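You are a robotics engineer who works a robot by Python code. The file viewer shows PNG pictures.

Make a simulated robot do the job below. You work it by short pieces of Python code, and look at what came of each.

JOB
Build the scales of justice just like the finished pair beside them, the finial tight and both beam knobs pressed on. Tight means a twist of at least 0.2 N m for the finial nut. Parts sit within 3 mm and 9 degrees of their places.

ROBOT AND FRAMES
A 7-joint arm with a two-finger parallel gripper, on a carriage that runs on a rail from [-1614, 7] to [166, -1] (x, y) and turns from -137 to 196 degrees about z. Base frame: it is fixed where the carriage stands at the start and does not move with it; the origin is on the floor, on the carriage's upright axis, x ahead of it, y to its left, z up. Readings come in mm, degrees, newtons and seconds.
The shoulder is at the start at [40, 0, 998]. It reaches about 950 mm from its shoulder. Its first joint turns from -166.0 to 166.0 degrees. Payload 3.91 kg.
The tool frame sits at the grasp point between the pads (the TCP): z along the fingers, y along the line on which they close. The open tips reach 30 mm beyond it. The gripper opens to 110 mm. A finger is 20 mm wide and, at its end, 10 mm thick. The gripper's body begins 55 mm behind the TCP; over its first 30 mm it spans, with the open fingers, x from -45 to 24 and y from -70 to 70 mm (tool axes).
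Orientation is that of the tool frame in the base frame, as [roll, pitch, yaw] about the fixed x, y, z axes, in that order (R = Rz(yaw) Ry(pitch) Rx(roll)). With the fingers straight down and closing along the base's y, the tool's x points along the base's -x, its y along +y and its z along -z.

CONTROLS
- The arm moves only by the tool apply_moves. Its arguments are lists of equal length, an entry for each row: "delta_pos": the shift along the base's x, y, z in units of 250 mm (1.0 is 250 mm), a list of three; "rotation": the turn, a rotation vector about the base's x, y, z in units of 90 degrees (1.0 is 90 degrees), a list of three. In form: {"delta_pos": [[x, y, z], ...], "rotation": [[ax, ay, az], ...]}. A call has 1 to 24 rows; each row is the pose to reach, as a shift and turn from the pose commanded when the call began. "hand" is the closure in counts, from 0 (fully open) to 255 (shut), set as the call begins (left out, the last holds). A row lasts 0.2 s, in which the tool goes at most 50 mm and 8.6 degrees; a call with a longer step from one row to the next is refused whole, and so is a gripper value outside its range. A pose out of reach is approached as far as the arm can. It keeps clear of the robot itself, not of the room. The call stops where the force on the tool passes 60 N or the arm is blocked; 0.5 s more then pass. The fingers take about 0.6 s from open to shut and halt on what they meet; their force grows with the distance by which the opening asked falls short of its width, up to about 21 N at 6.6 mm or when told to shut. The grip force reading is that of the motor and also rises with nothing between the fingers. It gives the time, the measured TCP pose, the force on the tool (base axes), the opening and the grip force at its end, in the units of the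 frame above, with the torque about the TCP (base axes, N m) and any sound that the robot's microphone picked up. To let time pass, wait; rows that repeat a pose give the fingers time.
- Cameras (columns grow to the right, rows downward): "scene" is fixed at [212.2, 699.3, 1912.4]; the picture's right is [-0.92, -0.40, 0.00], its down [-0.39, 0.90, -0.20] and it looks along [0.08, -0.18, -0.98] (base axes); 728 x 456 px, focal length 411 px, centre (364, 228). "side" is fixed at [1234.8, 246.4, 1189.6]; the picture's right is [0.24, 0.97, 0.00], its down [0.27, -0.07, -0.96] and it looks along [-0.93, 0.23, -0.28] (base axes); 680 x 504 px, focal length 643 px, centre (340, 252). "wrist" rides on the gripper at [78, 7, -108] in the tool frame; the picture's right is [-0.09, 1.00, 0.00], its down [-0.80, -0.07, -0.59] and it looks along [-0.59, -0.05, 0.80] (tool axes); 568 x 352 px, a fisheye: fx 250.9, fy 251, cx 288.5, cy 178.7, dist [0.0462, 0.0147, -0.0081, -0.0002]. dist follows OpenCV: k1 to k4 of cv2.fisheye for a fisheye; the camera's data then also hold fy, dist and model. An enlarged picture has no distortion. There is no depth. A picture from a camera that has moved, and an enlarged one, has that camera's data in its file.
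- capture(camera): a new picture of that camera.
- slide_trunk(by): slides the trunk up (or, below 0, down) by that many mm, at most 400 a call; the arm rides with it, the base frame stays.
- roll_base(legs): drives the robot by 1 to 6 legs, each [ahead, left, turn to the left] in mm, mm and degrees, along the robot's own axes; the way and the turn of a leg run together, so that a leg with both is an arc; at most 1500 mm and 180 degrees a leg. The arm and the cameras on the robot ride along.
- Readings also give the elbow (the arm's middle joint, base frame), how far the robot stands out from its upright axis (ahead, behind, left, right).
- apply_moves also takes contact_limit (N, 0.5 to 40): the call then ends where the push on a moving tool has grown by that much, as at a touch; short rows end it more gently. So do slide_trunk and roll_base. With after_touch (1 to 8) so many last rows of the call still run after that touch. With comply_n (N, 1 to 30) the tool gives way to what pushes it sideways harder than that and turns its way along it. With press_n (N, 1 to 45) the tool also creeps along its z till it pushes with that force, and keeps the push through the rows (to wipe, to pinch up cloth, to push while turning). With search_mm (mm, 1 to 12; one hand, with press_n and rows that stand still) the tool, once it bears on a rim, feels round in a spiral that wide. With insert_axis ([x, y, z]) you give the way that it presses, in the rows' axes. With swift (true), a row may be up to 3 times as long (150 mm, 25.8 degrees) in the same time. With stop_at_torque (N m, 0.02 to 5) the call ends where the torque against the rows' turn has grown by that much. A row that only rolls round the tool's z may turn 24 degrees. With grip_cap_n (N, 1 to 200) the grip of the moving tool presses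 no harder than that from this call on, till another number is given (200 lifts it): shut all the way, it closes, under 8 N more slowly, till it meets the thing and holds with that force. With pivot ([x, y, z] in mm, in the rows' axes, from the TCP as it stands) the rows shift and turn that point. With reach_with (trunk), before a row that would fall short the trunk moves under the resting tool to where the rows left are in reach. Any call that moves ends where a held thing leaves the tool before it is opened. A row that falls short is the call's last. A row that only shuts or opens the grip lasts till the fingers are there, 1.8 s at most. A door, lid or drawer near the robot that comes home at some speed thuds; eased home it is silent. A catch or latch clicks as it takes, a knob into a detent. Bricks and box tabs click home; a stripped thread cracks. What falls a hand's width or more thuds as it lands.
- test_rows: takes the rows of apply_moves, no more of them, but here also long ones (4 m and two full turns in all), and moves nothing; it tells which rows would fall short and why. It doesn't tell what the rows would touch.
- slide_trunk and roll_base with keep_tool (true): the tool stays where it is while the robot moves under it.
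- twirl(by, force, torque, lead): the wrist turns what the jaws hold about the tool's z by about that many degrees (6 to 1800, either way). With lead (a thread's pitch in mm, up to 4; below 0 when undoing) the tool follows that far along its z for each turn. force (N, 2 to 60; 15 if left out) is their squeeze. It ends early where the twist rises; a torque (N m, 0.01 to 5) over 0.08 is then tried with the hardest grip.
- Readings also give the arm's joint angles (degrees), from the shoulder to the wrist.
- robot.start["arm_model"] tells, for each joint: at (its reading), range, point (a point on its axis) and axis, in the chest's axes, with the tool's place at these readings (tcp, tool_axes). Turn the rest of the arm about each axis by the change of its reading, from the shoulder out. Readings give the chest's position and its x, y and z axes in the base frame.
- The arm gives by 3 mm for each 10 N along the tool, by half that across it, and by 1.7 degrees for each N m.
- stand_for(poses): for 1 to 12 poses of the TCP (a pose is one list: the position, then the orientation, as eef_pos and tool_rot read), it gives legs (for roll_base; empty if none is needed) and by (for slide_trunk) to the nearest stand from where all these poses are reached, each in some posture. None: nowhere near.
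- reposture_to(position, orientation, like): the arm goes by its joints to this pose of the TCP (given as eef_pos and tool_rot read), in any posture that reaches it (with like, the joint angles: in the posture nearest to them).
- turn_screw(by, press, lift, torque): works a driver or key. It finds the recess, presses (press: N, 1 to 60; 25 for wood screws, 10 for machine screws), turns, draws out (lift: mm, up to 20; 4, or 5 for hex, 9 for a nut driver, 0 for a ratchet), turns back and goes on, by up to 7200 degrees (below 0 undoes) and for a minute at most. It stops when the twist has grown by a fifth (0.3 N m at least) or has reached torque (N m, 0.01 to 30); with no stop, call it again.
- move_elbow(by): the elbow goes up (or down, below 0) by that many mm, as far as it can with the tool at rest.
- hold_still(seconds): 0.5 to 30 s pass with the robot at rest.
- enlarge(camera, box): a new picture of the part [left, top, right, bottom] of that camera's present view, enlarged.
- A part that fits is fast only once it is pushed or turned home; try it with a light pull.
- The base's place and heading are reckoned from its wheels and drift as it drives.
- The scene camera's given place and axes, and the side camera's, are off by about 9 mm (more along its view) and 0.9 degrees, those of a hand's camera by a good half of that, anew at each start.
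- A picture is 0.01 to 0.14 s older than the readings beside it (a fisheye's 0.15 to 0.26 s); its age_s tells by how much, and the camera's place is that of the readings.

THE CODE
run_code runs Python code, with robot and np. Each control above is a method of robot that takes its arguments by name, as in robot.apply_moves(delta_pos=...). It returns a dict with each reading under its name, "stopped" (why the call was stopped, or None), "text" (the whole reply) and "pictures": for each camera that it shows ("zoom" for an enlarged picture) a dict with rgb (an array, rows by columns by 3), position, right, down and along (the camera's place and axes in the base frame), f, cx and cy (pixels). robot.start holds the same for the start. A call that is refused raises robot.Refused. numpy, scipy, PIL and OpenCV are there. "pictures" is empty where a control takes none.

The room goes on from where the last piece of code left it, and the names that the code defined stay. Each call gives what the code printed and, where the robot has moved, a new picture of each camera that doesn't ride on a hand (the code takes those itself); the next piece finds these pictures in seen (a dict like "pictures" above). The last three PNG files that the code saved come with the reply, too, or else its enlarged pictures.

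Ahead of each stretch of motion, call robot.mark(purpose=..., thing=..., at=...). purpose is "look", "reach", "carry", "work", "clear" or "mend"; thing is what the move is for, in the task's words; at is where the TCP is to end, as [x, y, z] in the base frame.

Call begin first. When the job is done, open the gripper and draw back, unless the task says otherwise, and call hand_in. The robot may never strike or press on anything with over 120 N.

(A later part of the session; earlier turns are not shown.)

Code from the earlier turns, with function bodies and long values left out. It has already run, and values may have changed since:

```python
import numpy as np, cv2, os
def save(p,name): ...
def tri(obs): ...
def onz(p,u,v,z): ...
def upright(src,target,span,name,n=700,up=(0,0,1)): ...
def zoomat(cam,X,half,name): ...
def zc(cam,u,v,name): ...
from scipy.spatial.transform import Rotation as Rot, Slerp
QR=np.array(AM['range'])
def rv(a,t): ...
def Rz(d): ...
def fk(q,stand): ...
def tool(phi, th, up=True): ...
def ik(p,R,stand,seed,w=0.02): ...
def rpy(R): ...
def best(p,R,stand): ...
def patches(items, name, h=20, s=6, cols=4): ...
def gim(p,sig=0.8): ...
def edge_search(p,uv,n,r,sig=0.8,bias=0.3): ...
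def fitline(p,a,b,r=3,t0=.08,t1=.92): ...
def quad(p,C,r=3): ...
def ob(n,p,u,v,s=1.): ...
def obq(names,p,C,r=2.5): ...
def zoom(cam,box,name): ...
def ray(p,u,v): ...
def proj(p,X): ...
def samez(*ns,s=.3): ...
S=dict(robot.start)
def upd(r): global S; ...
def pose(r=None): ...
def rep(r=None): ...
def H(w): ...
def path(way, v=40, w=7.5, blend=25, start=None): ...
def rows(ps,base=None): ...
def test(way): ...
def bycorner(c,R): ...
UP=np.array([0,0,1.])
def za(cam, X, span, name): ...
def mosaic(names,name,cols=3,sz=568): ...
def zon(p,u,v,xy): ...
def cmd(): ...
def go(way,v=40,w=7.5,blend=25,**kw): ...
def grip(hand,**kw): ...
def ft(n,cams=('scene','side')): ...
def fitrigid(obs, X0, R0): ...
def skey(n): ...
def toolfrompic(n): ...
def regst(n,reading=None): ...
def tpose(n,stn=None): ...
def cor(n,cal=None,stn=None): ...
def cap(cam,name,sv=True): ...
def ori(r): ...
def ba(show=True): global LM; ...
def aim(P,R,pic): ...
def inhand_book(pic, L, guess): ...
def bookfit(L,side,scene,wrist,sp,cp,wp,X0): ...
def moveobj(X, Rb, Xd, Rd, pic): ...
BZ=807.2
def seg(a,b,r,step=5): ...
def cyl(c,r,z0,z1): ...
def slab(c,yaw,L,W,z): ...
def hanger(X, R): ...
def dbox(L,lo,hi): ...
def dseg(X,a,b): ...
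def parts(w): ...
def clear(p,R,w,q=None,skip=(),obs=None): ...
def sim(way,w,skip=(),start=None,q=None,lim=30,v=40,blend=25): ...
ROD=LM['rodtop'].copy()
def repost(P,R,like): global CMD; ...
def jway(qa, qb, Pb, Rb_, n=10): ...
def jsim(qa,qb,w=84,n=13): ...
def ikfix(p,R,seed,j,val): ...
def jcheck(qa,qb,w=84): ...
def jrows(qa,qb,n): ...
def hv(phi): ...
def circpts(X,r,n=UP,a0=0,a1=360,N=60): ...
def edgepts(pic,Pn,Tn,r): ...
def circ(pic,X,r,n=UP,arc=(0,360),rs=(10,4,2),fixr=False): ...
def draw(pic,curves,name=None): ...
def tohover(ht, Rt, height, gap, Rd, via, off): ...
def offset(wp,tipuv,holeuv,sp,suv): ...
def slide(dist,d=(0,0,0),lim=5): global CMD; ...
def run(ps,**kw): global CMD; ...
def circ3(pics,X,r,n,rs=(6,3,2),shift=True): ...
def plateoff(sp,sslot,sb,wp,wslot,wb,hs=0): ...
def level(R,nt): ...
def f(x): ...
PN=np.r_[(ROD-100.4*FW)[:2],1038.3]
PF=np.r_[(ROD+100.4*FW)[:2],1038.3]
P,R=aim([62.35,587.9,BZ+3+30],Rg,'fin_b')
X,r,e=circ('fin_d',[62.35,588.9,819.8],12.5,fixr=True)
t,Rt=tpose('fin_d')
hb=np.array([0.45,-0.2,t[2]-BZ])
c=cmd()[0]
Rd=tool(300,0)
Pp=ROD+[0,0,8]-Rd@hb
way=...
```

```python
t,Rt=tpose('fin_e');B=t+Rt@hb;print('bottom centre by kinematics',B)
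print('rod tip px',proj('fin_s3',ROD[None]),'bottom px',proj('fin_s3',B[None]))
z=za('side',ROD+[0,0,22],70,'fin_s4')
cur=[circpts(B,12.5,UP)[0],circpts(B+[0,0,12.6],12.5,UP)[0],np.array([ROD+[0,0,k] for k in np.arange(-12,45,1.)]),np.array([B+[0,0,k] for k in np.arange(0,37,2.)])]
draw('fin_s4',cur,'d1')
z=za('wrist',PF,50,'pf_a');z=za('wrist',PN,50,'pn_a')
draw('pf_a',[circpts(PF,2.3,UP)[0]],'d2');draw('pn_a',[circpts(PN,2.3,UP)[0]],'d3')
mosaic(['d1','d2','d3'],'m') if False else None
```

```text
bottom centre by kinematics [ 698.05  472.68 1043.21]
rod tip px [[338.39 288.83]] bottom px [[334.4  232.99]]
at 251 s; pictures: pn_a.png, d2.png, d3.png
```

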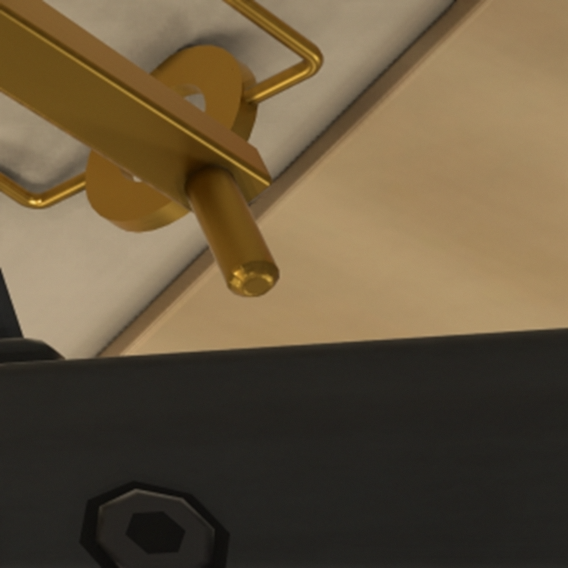

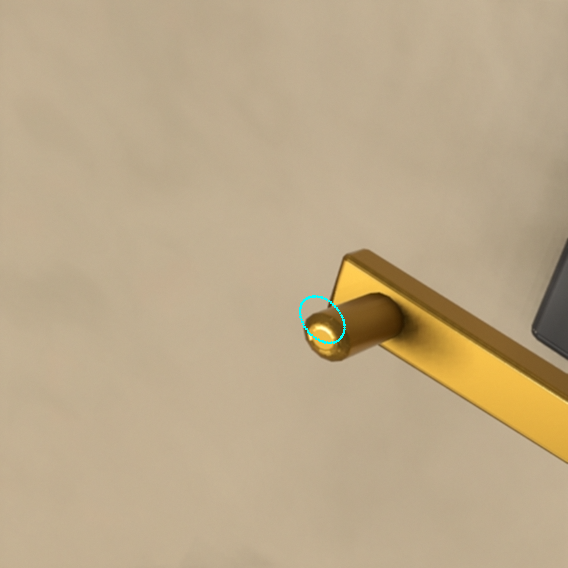

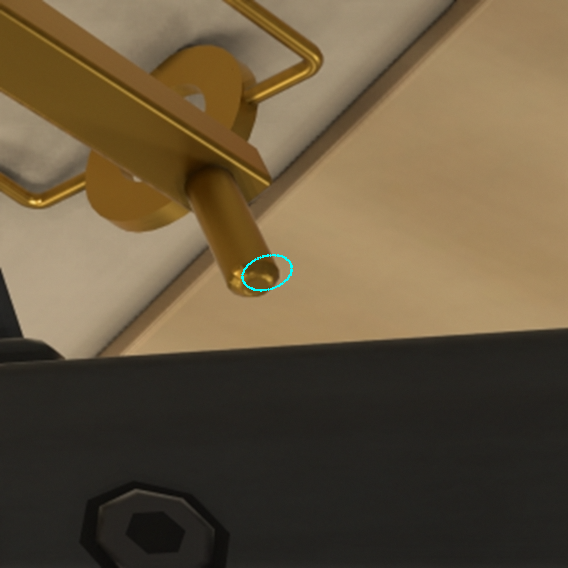

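View d1.png

```text
The path d1.png is not an absolute path, it should start with `/`. Maybe you meant /d1.png?
```

```python
import os;print(os.getcwd())
a=onz('pf_a',323,334,PF[2]);b=onz('pn_a',253,281,PN[2]);print(a,b,(a+b)/2,np.linalg.norm(a-b),PF,PN)
for zz in (1036,1037,1039,1040):
    a=onz('pf_a',323,334,zz);b=onz('pn_a',253,281,zz);print(zz,(a+b)/2,np.linalg.norm(a-b))
X,r,e=circ('fin_e',B+[0,0,12.6],12.5,rs=(6,3,2));print(X,r,e)
draw('fin_e',[circpts(X,r,UP)[0],circpts(X-[0,0,12.6],r,UP)[0],X[None]+[0,0,23]],'d2')
draw('fin_s4',cur,'d1')
```

```text
/workdir/runs/start0
[ 796.59  456.45 1038.3 ] [ 599.98  493.53 1038.3 ] [ 698.29  474.99 1038.3 ] 200.0751100629271 [ 796.78  454.99 1038.3 ] [ 599.44  492.1  1038.3 ]
1036 [ 697.75  476.16 1036.  ] 203.17065286825127
1037 [ 697.98  475.65 1037.  ] 201.82476469202336
1039 [ 698.45  474.63 1039.  ] 199.13298833956742
1040 [ 698.69  474.12 1040.  ] 197.78710016333943
[ 697.43  473.15 1055.81] 12.84282418104438 0.4811389995762907
at 251 s; pictures: d2.png, d1.png
```

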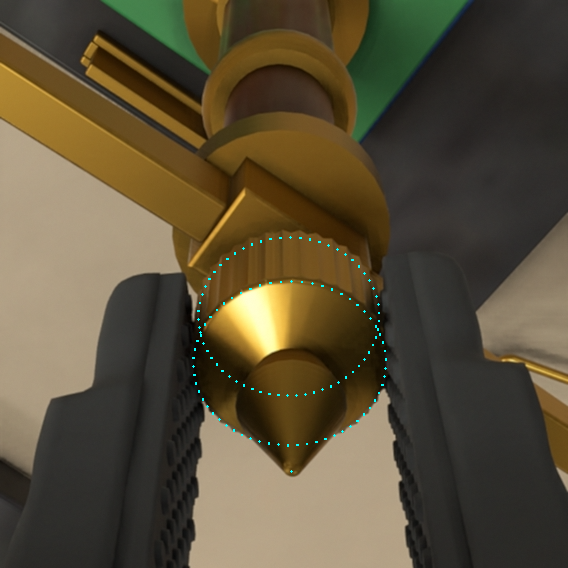

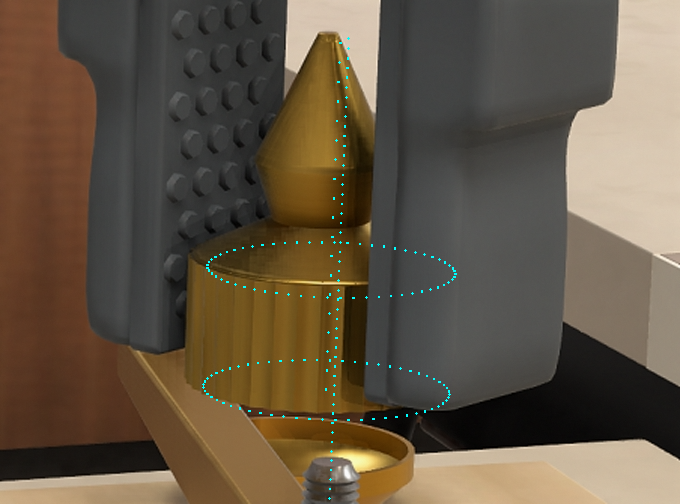

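```python
c,Rc=cmd();t,Rt=tpose('fin_e')
R2=Rd@Rt.T@Rc
R2=Rot.from_rotvec(0.7*Rot.from_matrix(Rd@Rt.T).as_rotvec()).as_matrix()@Rc
dl=(R2@Rc.T@Rt@hb-Rt@hb);print(dl)
P=c+[0.8,1.75,-6]-dl*[1,1,0]
go([(P+[0,0,3],R2),(P,R2)],v=10)
def finoff(n):
    za('side',ROD+[0,0,20],70,n+'s');za('wrist',PF,50,n+'f');za('wrist',PN,50,n+'n');za('wrist',ROD+[0,0,10],70,n)
    draw(n+'s',[np.array([ROD+[0,0,k] for k in np.arange(-12,45,1.)])],n+'s')
    mosaic([n+'f',n+'n',n],'m')
finoff('fin_f')
```

```text
[-0.14  0.06 -0.  ]
t 252.1 pos [ 698.5  476.5 1071.6] rot [179.9   0.3 -59.8] F [ 0.2 -0.3 -0.6] T [0.0, 0.01, -0.05] w 25.0 ff 20.8 q [ 27.8  53.2  -7.2  30.2   6.1  96.8 -81.7] stop None
    joints allow a turn about the tool's z of: [260.0, -90.0]
   err [-0.15  0.98  1.2 ] [ 0.1  -0.    0.01]
at 252 s; pictures: scene, side, fin_f.png, fin_fs.png, m.png
```

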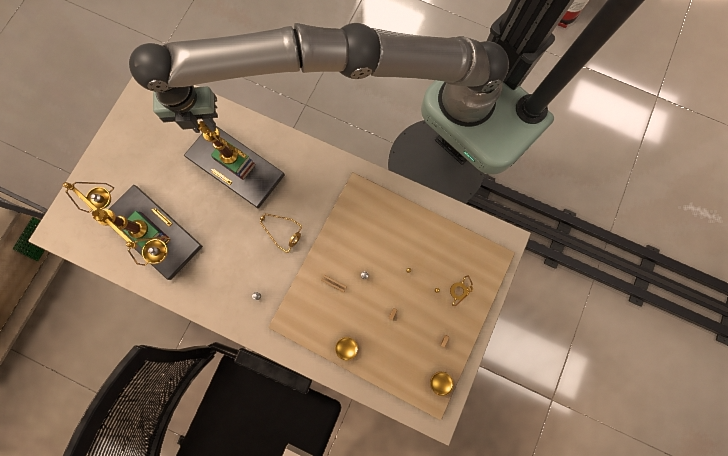

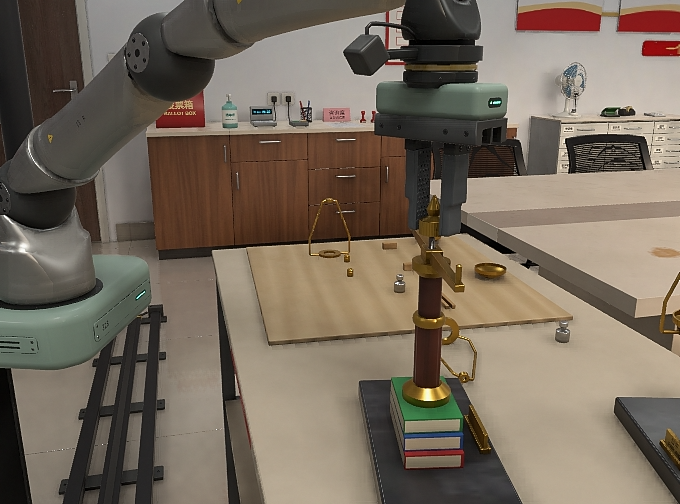

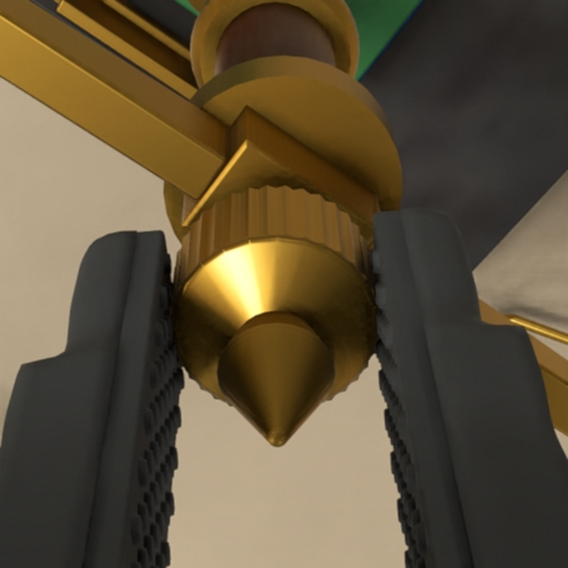

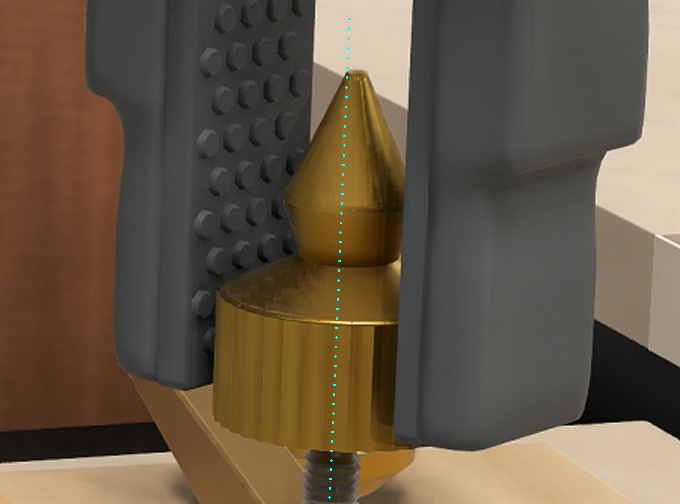

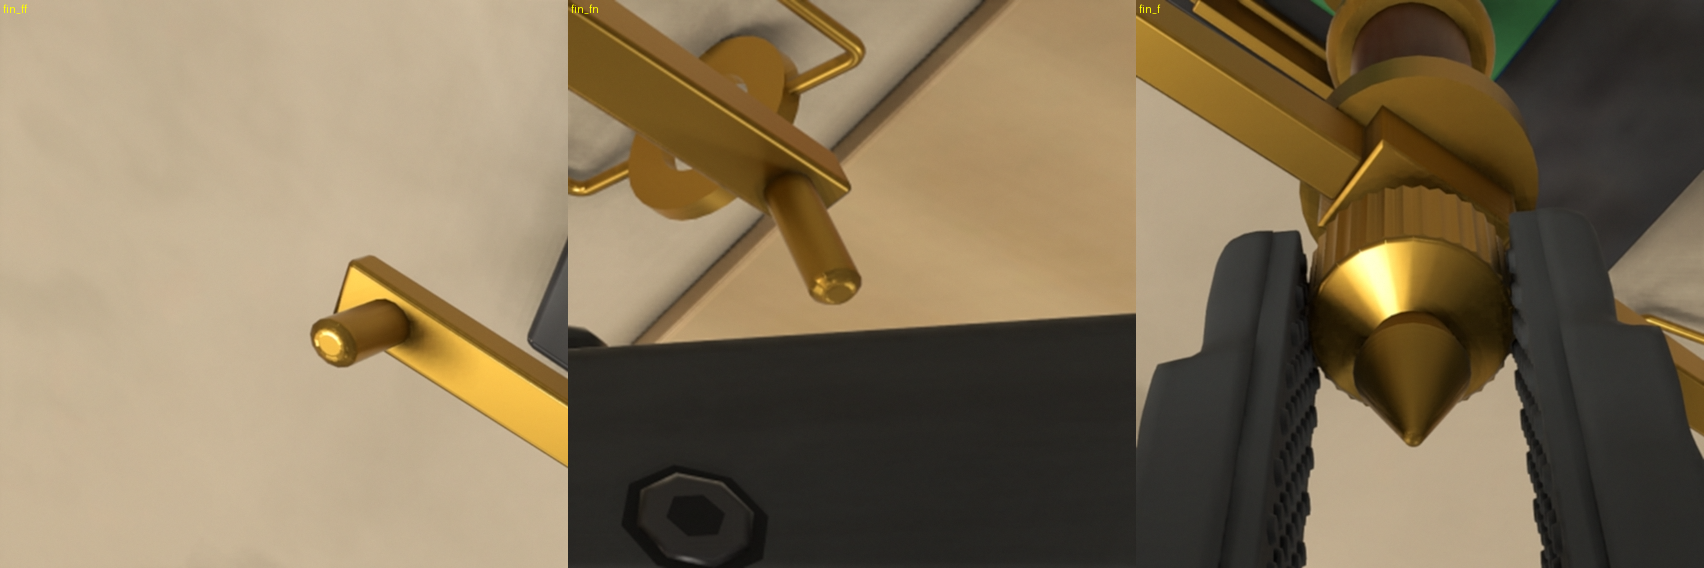

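```python
a=onz('fin_ff',329,344,PF[2]);b=onz('fin_fn',835-568,288,PN[2]);print((a+b)/2,np.linalg.norm(a-b))
t,Rt=tpose('fin_f');X,r,e=circ('fin_f',t+Rt@(hb-[0,0,12.6]),12.85,rs=(6,3,2));print(X,r,e,(a+b)/2-X)
c,Rc=cmd();d=((a+b)/2-X)*[1,1,0]*.45
run([(c+d*min(1,k/2)+[0,0,-1.5*k],Rc) for k in range(1,7)],contact_limit=4)
finoff('fin_g')
```

```text
[ 697.1  475.4 1038.3] 201.54337808439527
[ 698.14  475.99 1051.38] 12.877897089237111 0.5141589191003918 [ -1.04  -0.58 -13.08]
t 253.9 pos [ 697.5  475.4 1060.3] rot [179.9   0.2 -59.8] F [-0.3 -0.3 -0.6] T [0.02, 0.01, -0.02] w 25.0 ff 21.0 q [ 27.5  52.3  -7.3  33.4   6.   94.5 -81.8] stop None
    joints allow a turn about the tool's z of: [260.0, -90.0]
   err [-0.68  0.14 -1.1 ] [ 0.02 -0.05  0.01]
at 254 s; pictures: scene, side, fin_g.png, fin_gs.png, m.png
```

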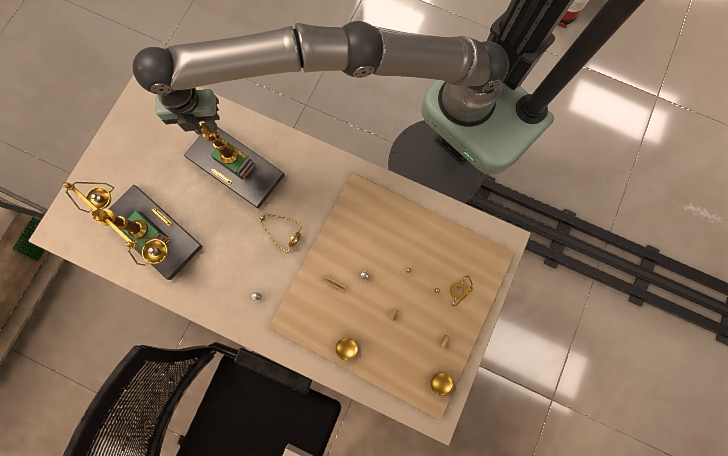

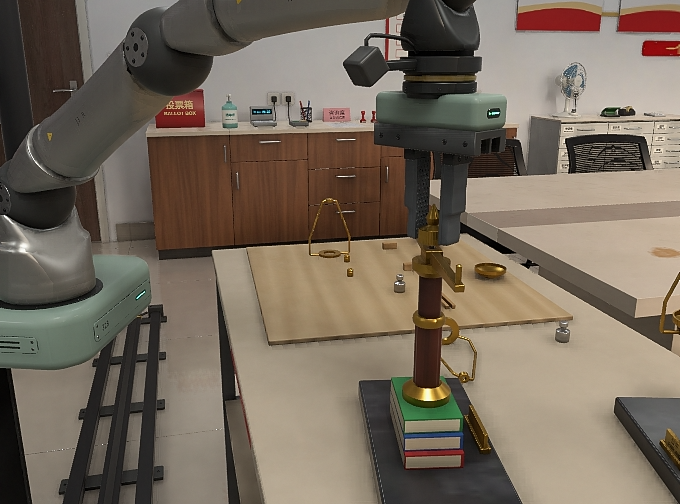

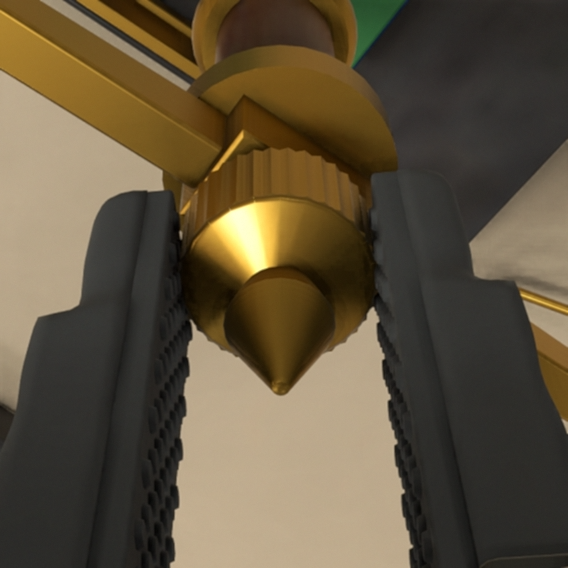

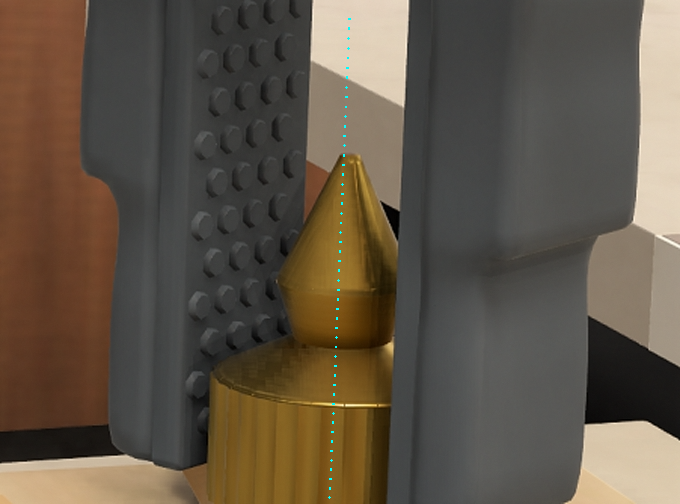

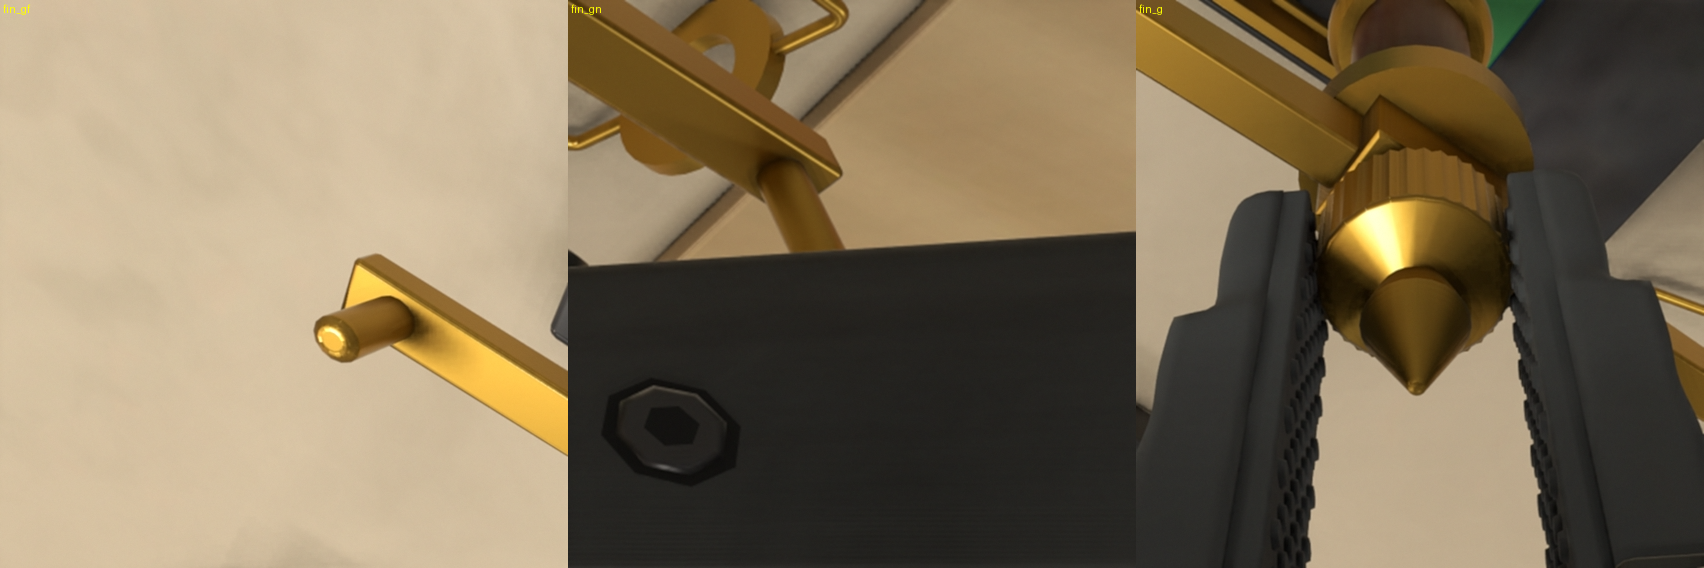

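```python
z=za('side',ROD+[0,0,-4],60,'fin_h')
draw('fin_h',[np.array([ROD+[0,0,k] for k in np.arange(-12,45,1.)])],'d1')
print(zon('fin_gs',351,155,ROD),zon('fin_fs',358,72,ROD),zon('fin_s4',329,33,ROD))
```

```text
[ 698.38  474.19 1065.67] [ 698.52  474.52 1074.22] [ 697.34  471.71 1080.14]
at 254 s; pictures: fin_h.png, d1.png
```

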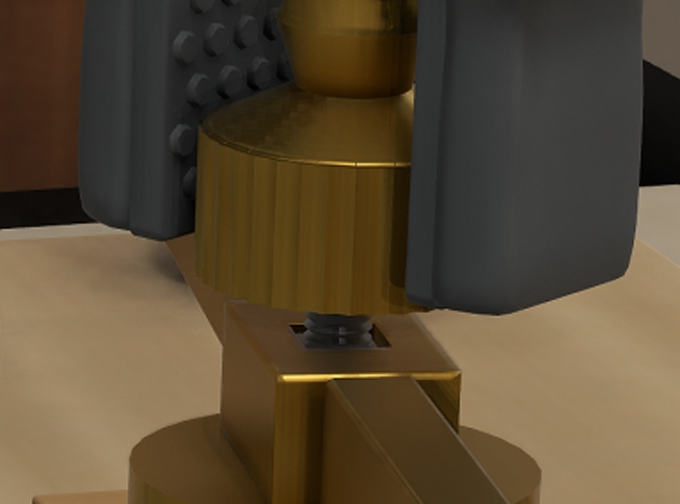

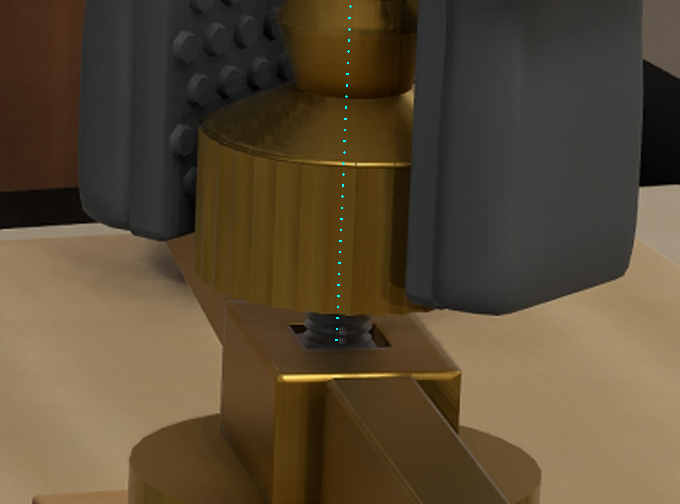

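```python
c,Rc=cmd()
run([(c+[0,0,-1.0*k],Rc) for k in range(1,8)],contact_limit=3)
z=za('side',ROD+[0,0,8],75,'fin_i')
draw('fin_i',[np.array([ROD+[0,0,k] for k in np.arange(-12,45,1.)])],'fin_i');print(S['text'][:400])
```

```text
t 255.2 pos [ 696.   475.4 1061.1] rot [179.7   0.1 -59.8] F [-3.  -2.8 -0.3] T [-0.04, 0.1, -0.03] w 25.0 ff 20.7 q [ 27.5  52.5  -7.2  33.4   6.   94.5 -81.8] stop stopped in row 4: the force on the tool changed by as much as was asked; the commanded pose now lies on the row's line, as far along as the tool got
    joints allow a turn about the tool's z of: [260.0, -90.0] | stopped in row 4: the force on the tool changed by as much as was asked; the commanded pose now lies on the row's line, as far along as the tool got
t: 255.2
eef_pos: [696.0, 475.4, 1061.1]
tool_rot: [179.7, 0.1, -59.8]
contact_force: [-3.0, -2.8, -0.3]
wrist_torque: [-0.04, 0.1, -0.03]
width: 25.0
finger_force: 20.7
joint angles: [27.5, 52.5, -7.2, 33.4, 6.0, 94.5, -81.8]
elbow: [420.5, 251.3, 1199.9]
joints allow a turn about the tool's z of: [260.0, -90.0]
trunk travel left (down, up): [-444.0, 146.0]
robot x, y, heading: [166.4, -3.3, 69.7
at 255 s; pictures: scene, side, fin_i.png
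```

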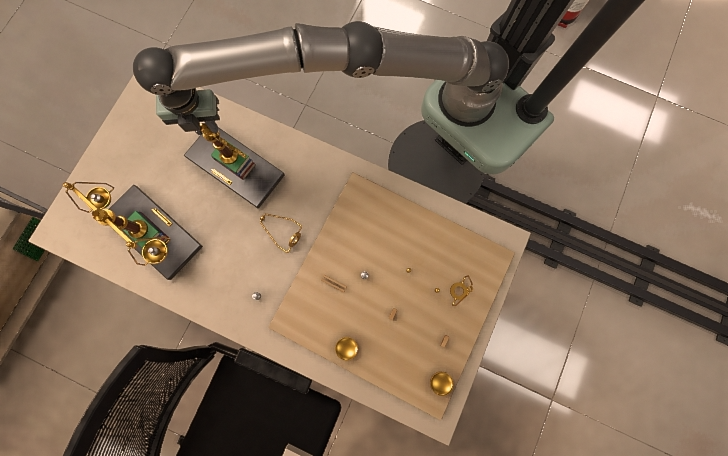

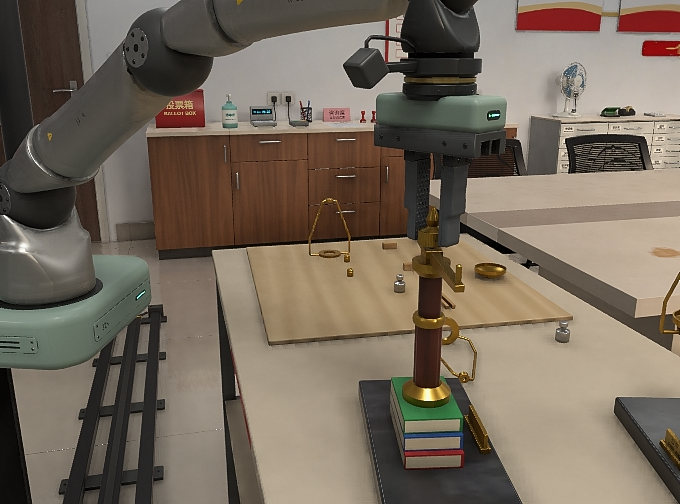

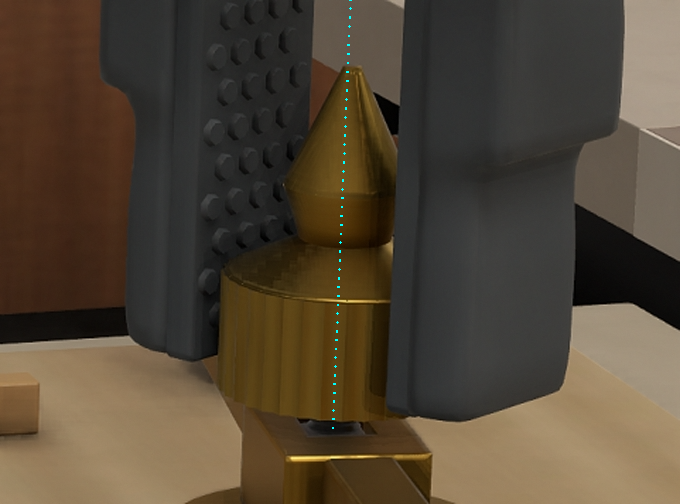

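```python
robot.mark(purpose='work',thing='finial nut',at=[697,475,1056])
c,Rc=pose()
ps=[(c+[-.4,-.4,0],Rc)]+[(c+[-.4,-.4,0],Rot.from_rotvec([0,0,-np.radians(a)]).as_matrix()@Rc) for a in (8,24,44,64,84,104,124,144,162,172)]
print(np.round(rows(ps,(c,Rc))['rotation'],2)[-1])
upd(robot.apply_moves(**rows(ps,(c,Rc)),press_n=3,stop_at_torque=0.15));CMD=None;rep()
z=za('side',ROD+[0,0,8],75,'fin_j')
draw('fin_j',[np.array([ROD+[0,0,k] for k in np.arange(-12,45,1.)])],'fin_j');print(S['text'][:400])
```

```text
[-0.   -0.   -1.91]
t 257.8 pos [ 698.3  473.3 1057.8] rot [179.9  -0.1 128. ] F [-3.5 -1.9  0.6] T [0.03, 0.03, -0.01] w 25.0 ff 21.1 q [ 20.8  53.5 -29.5  35.1  23.5  94.8  84.5] stop None
    joints allow a turn about the tool's z of: [90.0, -270.0]
t: 257.8
eef_pos: [698.3, 473.3, 1057.8]
tool_rot: [179.9, -0.1, 128.0]
contact_force: [-3.5, -1.9, 0.6]
wrist_torque: [0.03, 0.03, -0.01]
width: 25.0
finger_force: 21.1
joint angles: [20.8, 53.5, -29.5, 35.1, 23.5, 94.8, 84.5]
elbow: [407.9, 269.1, 1198.2]
joints allow a turn about the tool's z of: [90.0, -270.0]
trunk travel left (down, up): [-444.0, 146.0]
robot x, y, heading: [166.4, -3.3, 69.
at 258 s; pictures: scene, side, fin_j.png
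```

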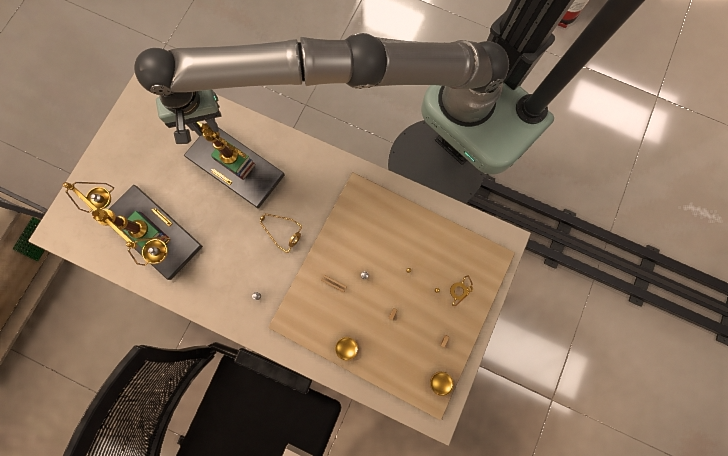

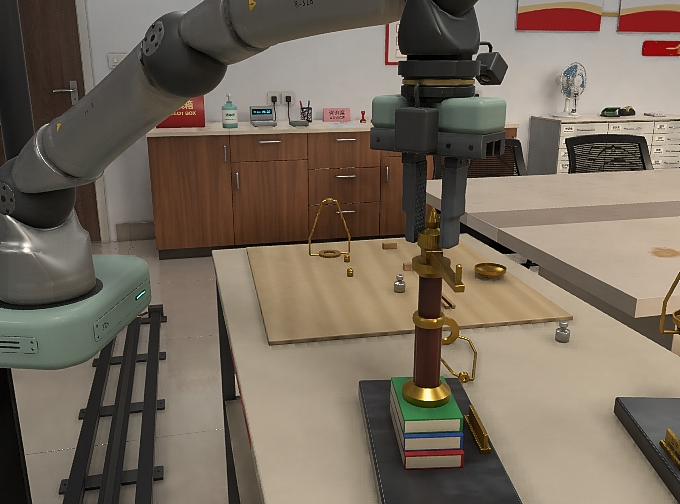

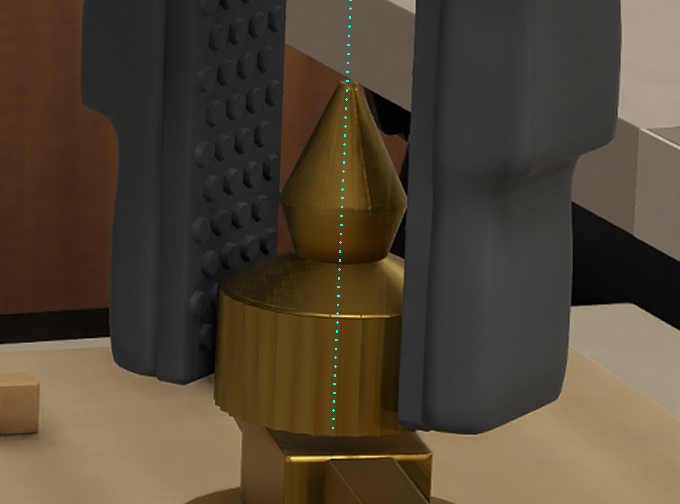

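```python
print(zon('fin_i',351,67,ROD),zon('fin_j',349,82,ROD))
c,Rc=pose()
ps=[(c+np.array([-.6,-.3,0])*min(1,a/30),Rot.from_rotvec([0,0,-np.radians(a)]).as_matrix()@Rc) for a in (10,30,50,64,70)]
upd(robot.apply_moves(**rows(ps,(c,Rc)),press_n=3,stop_at_torque=0.15));CMD=None;rep()
z=za('side',ROD+[0,0,8],75,'fin_k')
draw('fin_k',[np.array([ROD+[0,0,k] for k in np.arange(-12,45,1.)])],'fin_k');print(S['text'][:400])
```

```text
[ 698.24  473.85 1064.19] [ 698.18  473.72 1062.53]
t 259.1 pos [ 697.3  474.6 1057.8] rot [179.9   0.2  57.9] F [-1.7 -0.3  2.9] T [-0.04, 0.1, 0.01] w 25.0 ff 21.3 q [ 18.4  54.8 -38.   35.1  30.2  95.9 152.7] stop None
    joints allow a turn about the tool's z of: [20.0, -340.0]
t: 259.1
eef_pos: [697.3, 474.6, 1057.8]
tool_rot: [179.9, 0.2, 57.9]
contact_force: [-1.7, -0.3, 2.9]
wrist_torque: [-0.04, 0.1, 0.01]
width: 25.0
finger_force: 21.3
joint angles: [18.4, 54.8, -38.0, 35.1, 30.2, 95.9, 152.7]
elbow: [402.7, 278.3, 1195.2]
joints allow a turn about the tool's z of: [20.0, -340.0]
trunk travel left (down, up): [-444.0, 146.0]
robot x, y, heading: [166.5, -3.3, 69.7]
at 259 s; pictures: scene, side, fin_k.png
```

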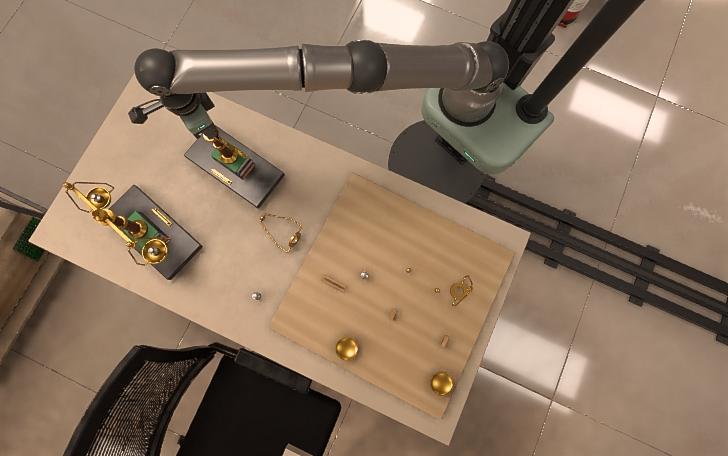

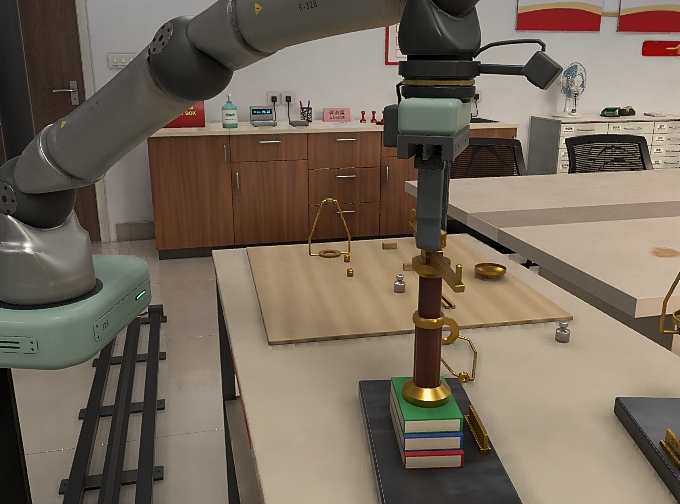

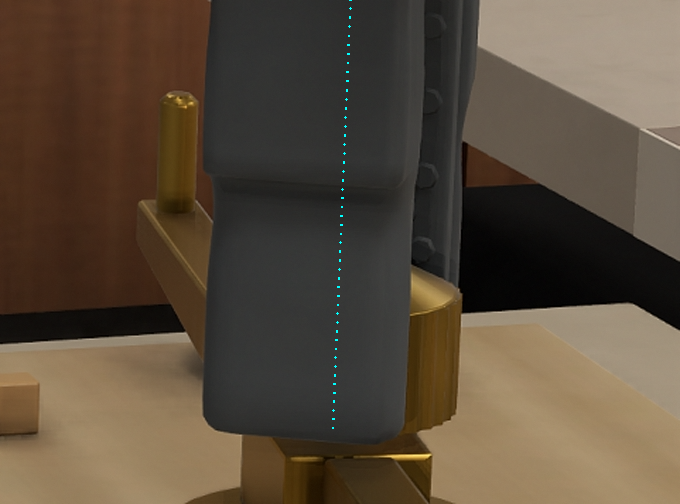

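```python
r=robot.twirl(by=1500,force=15,torque=0.3,lead=1);upd(r);CMD=None;print(r['text'])
z=za('side',ROD+[0,0,8],75,'fin_l')
draw('fin_l',[np.array([ROD+[0,0,k] for k in np.arange(-12,45,1.)])],'fin_l')
```

```text
t: 321.9
eef_pos: [696.9, 475.4, 1055.7]
tool_rot: [-179.5, -0.1, 57.4]
contact_force: [-0.7, 0.6, -0.2]
mean force: [0.03, -0.01, -0.1]
wrist_torque: [0.0, 0.0, -0.01]
width: 39.7
finger_force: 0.0
joint angles: [21.5, 53.3, -27.1, 35.4, 22.0, 94.4, 155.7]
elbow: [406.8, 267.4, 1199.5]
trunk travel left (down, up): [-444.0, 146.0]
robot x, y, heading: [166.4, -3.3, 69.7]
stands out: [731.0, 788.0, 1911.0, 397.0]
chest position: [164.8, -0.7, 999.6]
chest axes: [[0.3444, 0.9388, 0.0], [-0.9388, 0.3444, 0.0], [0.0, 0.0, 1.0]]
fingers rolled: 1080.0
strokes: 7
at 322 s; pictures: scene, side, fin_l.png
```

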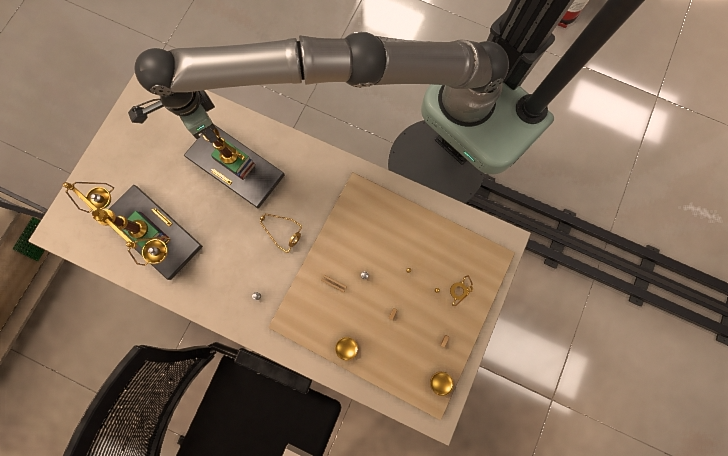

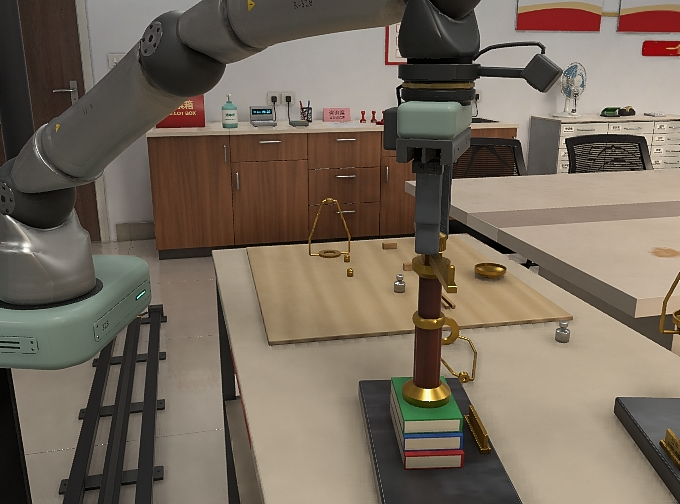

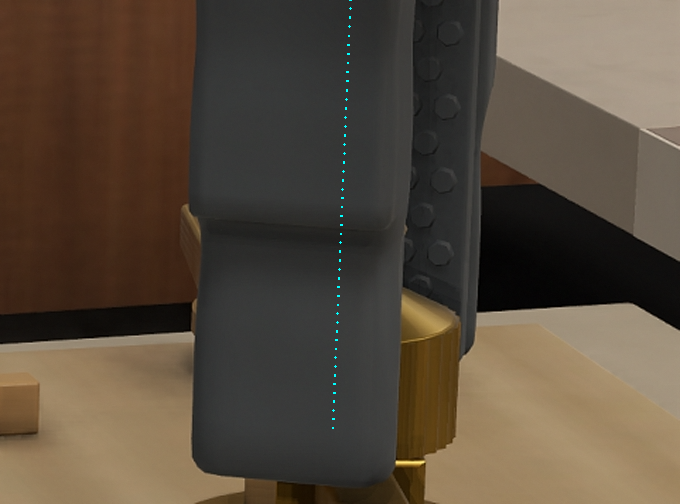

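```python
print({k:v for k,v in r.items() if k not in('pictures','text')})
za('side',ROD+[0,0,-10],60,'a1');za('wrist',ROD+[0,0,-5],80,'a2');za('side',PF,50,'a3');za('wrist',PF,60,'a4');za('wrist',PN,60,'a5');w=cap('wrist','a6')
mosaic(['a2','a4','a5'],'m');mosaic(['a1','a3'],'m2',cols=2,sz=680)
```

```text
{'stopped': None, 't': 321.9, 'eef_pos': [696.9, 475.4, 1055.7], 'tool_rot': [-179.5, -0.1, 57.4], 'contact_force': [-0.7, 0.6, -0.2], 'mean force': [0.03, -0.01, -0.1], 'wrist_torque': [0.0, 0.0, -0.01], 'width': 39.7, 'finger_force': 0.0, 'joint angles': [21.5, 53.3, -27.1, 35.4, 22.0, 94.4, 155.7], 'elbow': [406.8, 267.4, 1199.5], 'trunk travel left (down, up)': [-444.0, 146.0], 'robot x, y, heading': [166.4, -3.3, 69.7], 'stands out': [731.0, 788.0, 1911.0, 397.0], 'chest position': [164.8, -0.7, 999.6], 'chest axes': [[0.3444, 0.9388, 0.0], [-0.9388, 0.3444, 0.0], [0.0, 0.0, 1.0]], 'fingers rolled': 1080.0, 'strokes': 7}
at 322 s; pictures: a6.png, m.png, m2.png
```

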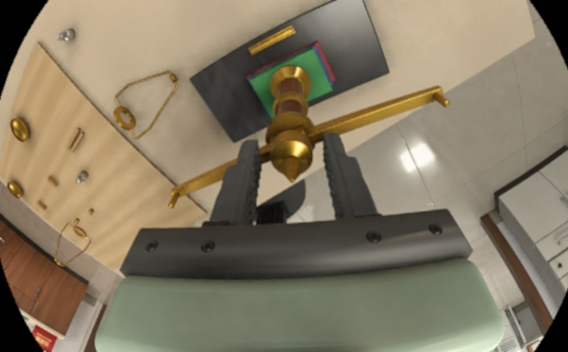

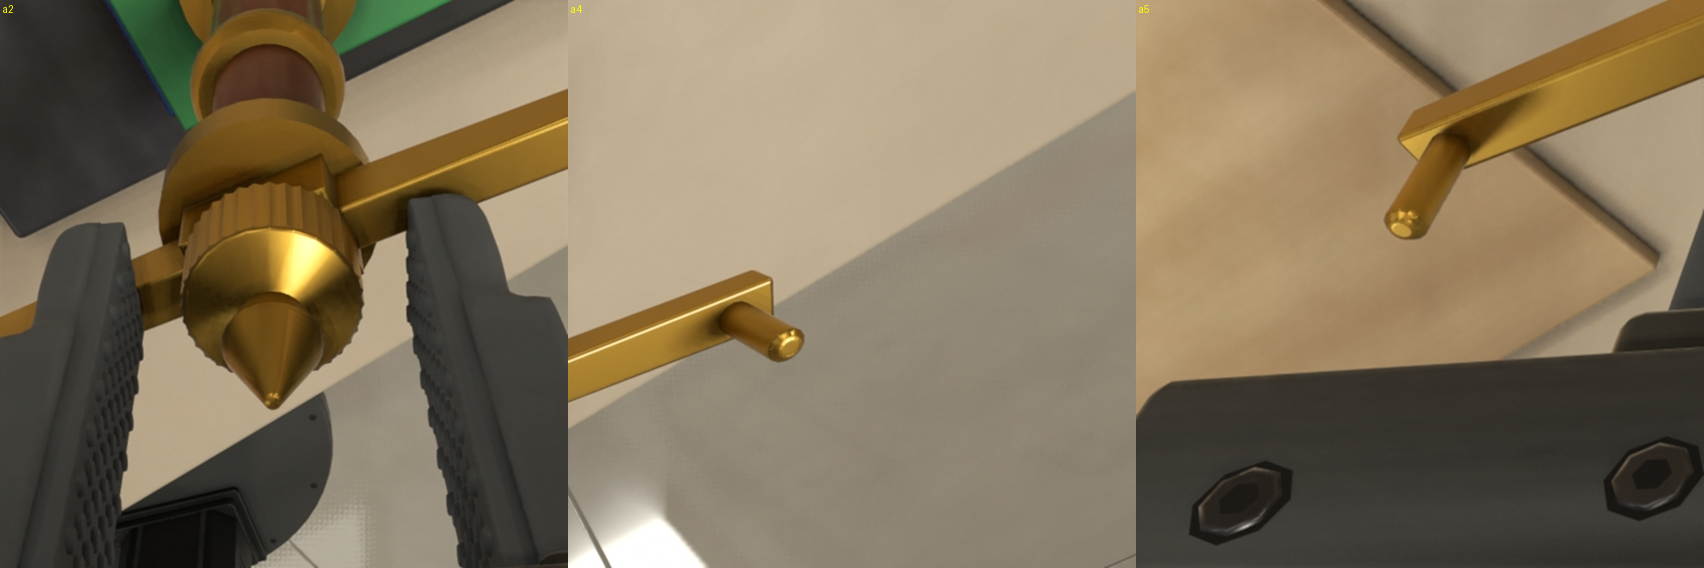

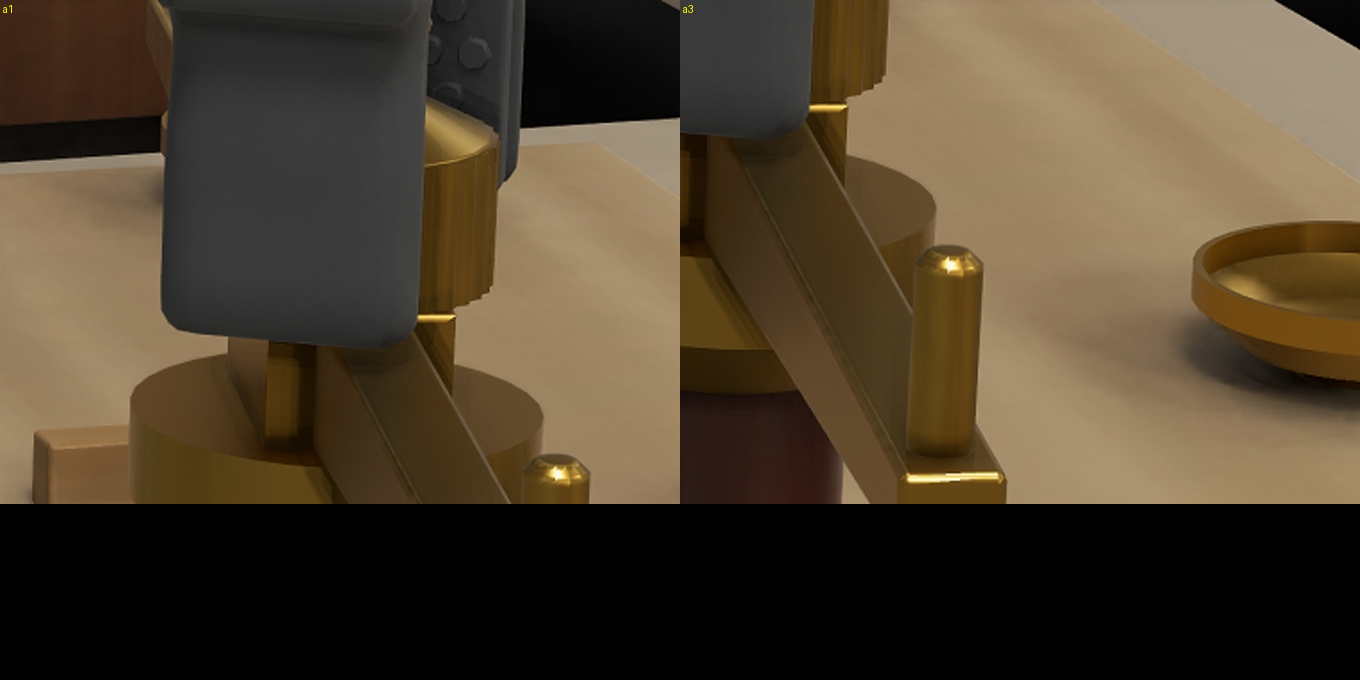

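```python
a=onz('a4',788-568,346,PF[2]);b=onz('a5',1402-1136,229,PN[2]);print(a,b,(a+b)/2,np.linalg.norm(a-b),np.degrees(np.arctan2(*(a-b)[[1,0]])))
print('side far pin',onz('a3',951-680,251,PF[2]), tri([('a3',951-680,251),('a4',788-568,346)]))
t,Rt=tpose('a2');print(t)
# nut top edge and hub in the side picture
def sq(c,h,yaw,z):
    R_=Rz(yaw);k=np.linspace(-1,1,25)[:,None]
    return np.vstack([np.r_[c[:2],z]+(R_@(np.array(a_)*h+k*np.array(b_)*h).T).T for a_,b_ in(([1,0,0],[0,1,0]),([-1,0,0],[0,1,0]),([0,1,0],[1,0,0]),([0,-1,0],[1,0,0]))])
yw=np.degrees(np.arctan2(*(a-b)[[1,0]]))
za('side',ROD+[0,8,-8],35,'a7')
draw('a7',[circpts([698.1,473.6,1023.7],13,UP)[0],circpts([698.1,473.6,1023.7+12.6],13,UP)[0],sq(ROD,8,yw,1023.7)],'d1')
ft=np.array([[x,s*y,30] for s in(1,-1) for x in np.linspace(-10,10,11) for y in(19.85,29.85)])
draw('a1',[t+ft@Rt.T],'d2')
```

```text
[ 794.6   452.43 1038.3 ] [ 600.75  499.05 1038.3 ] [ 697.68  475.74 1038.3 ] 199.377201197366 -13.52438459512503
side far pin [ 795.19  450.29 1038.3 ] (array([ 794.57,  451.29, 1037.71]), [np.float64(0.6979644001124455), np.float64(0.6979644001124724)])
[ 697.38  475.   1055.63]
at 322 s; pictures: a7.png, d1.png, d2.png
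```

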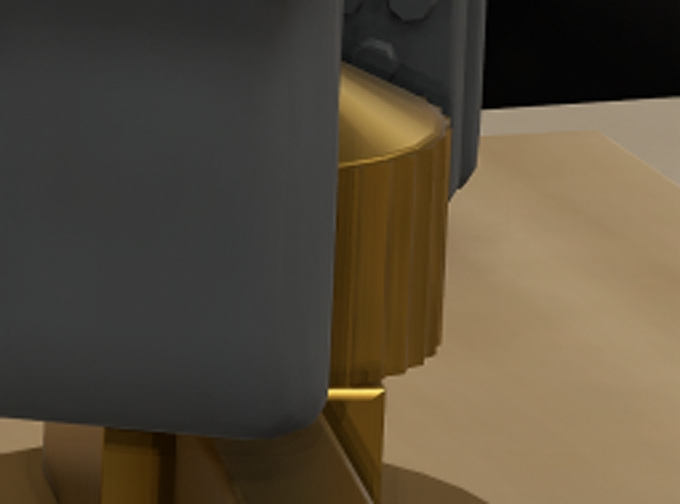

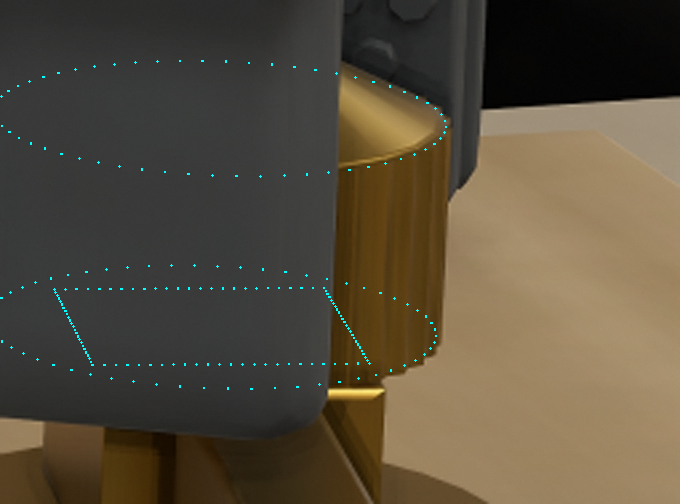

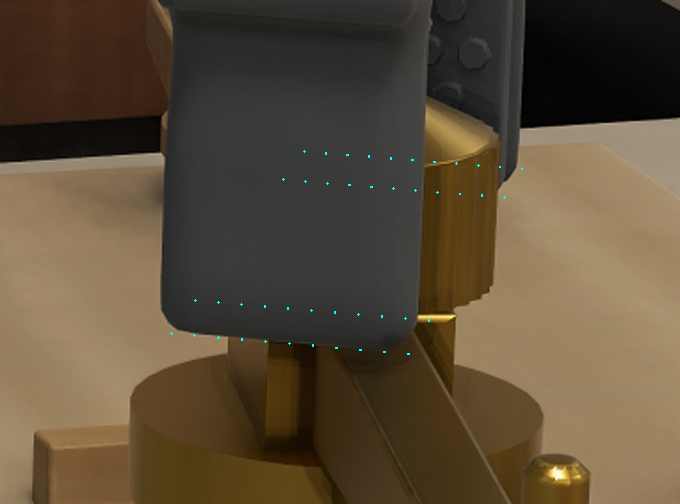

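```python
r=robot.twirl(by=540,force=15,torque=0.3,lead=1);upd(r);CMD=None;print(r['text'])
za('side',ROD+[0,0,-10],60,'b1');za('wrist',ROD+[0,0,-5],80,'b2');za('side',PF,50,'b3');za('wrist',PF,60,'b4');za('wrist',PN,60,'b5');w=cap('wrist','b6')
mosaic(['b2','b4','b5'],'m');mosaic(['b1','b3'],'m2',cols=2,sz=680)
```

```text
t: 352.9
eef_pos: [696.4, 474.0, 1055.6]
tool_rot: [179.5, -0.7, 160.7]
contact_force: [0.8, -0.5, 0.4]
mean force: [-0.25, -0.02, -0.07]
wrist_torque: [0.01, 0.0, 0.0]
width: 38.7
finger_force: 0.0
joint angles: [26.0, 51.7, -12.0, 36.1, 10.2, 92.9, 56.3]
elbow: [413.3, 252.1, 1207.3]
trunk travel left (down, up): [-444.0, 146.0]
robot x, y, heading: [166.4, -3.3, 69.7]
stands out: [686.0, 788.0, 1911.0, 392.0]
chest position: [164.8, -0.7, 999.6]
chest axes: [[0.3444, 0.9388, 0.0], [-0.9388, 0.3444, 0.0], [0.0, 0.0, 1.0]]
fingers rolled: 245.0
strokes: 4
stopped: it turns too hard, or the strokes slip, at about 0.20 N m
at 353 s; pictures: scene, side, b6.png, m.png, m2.png
```

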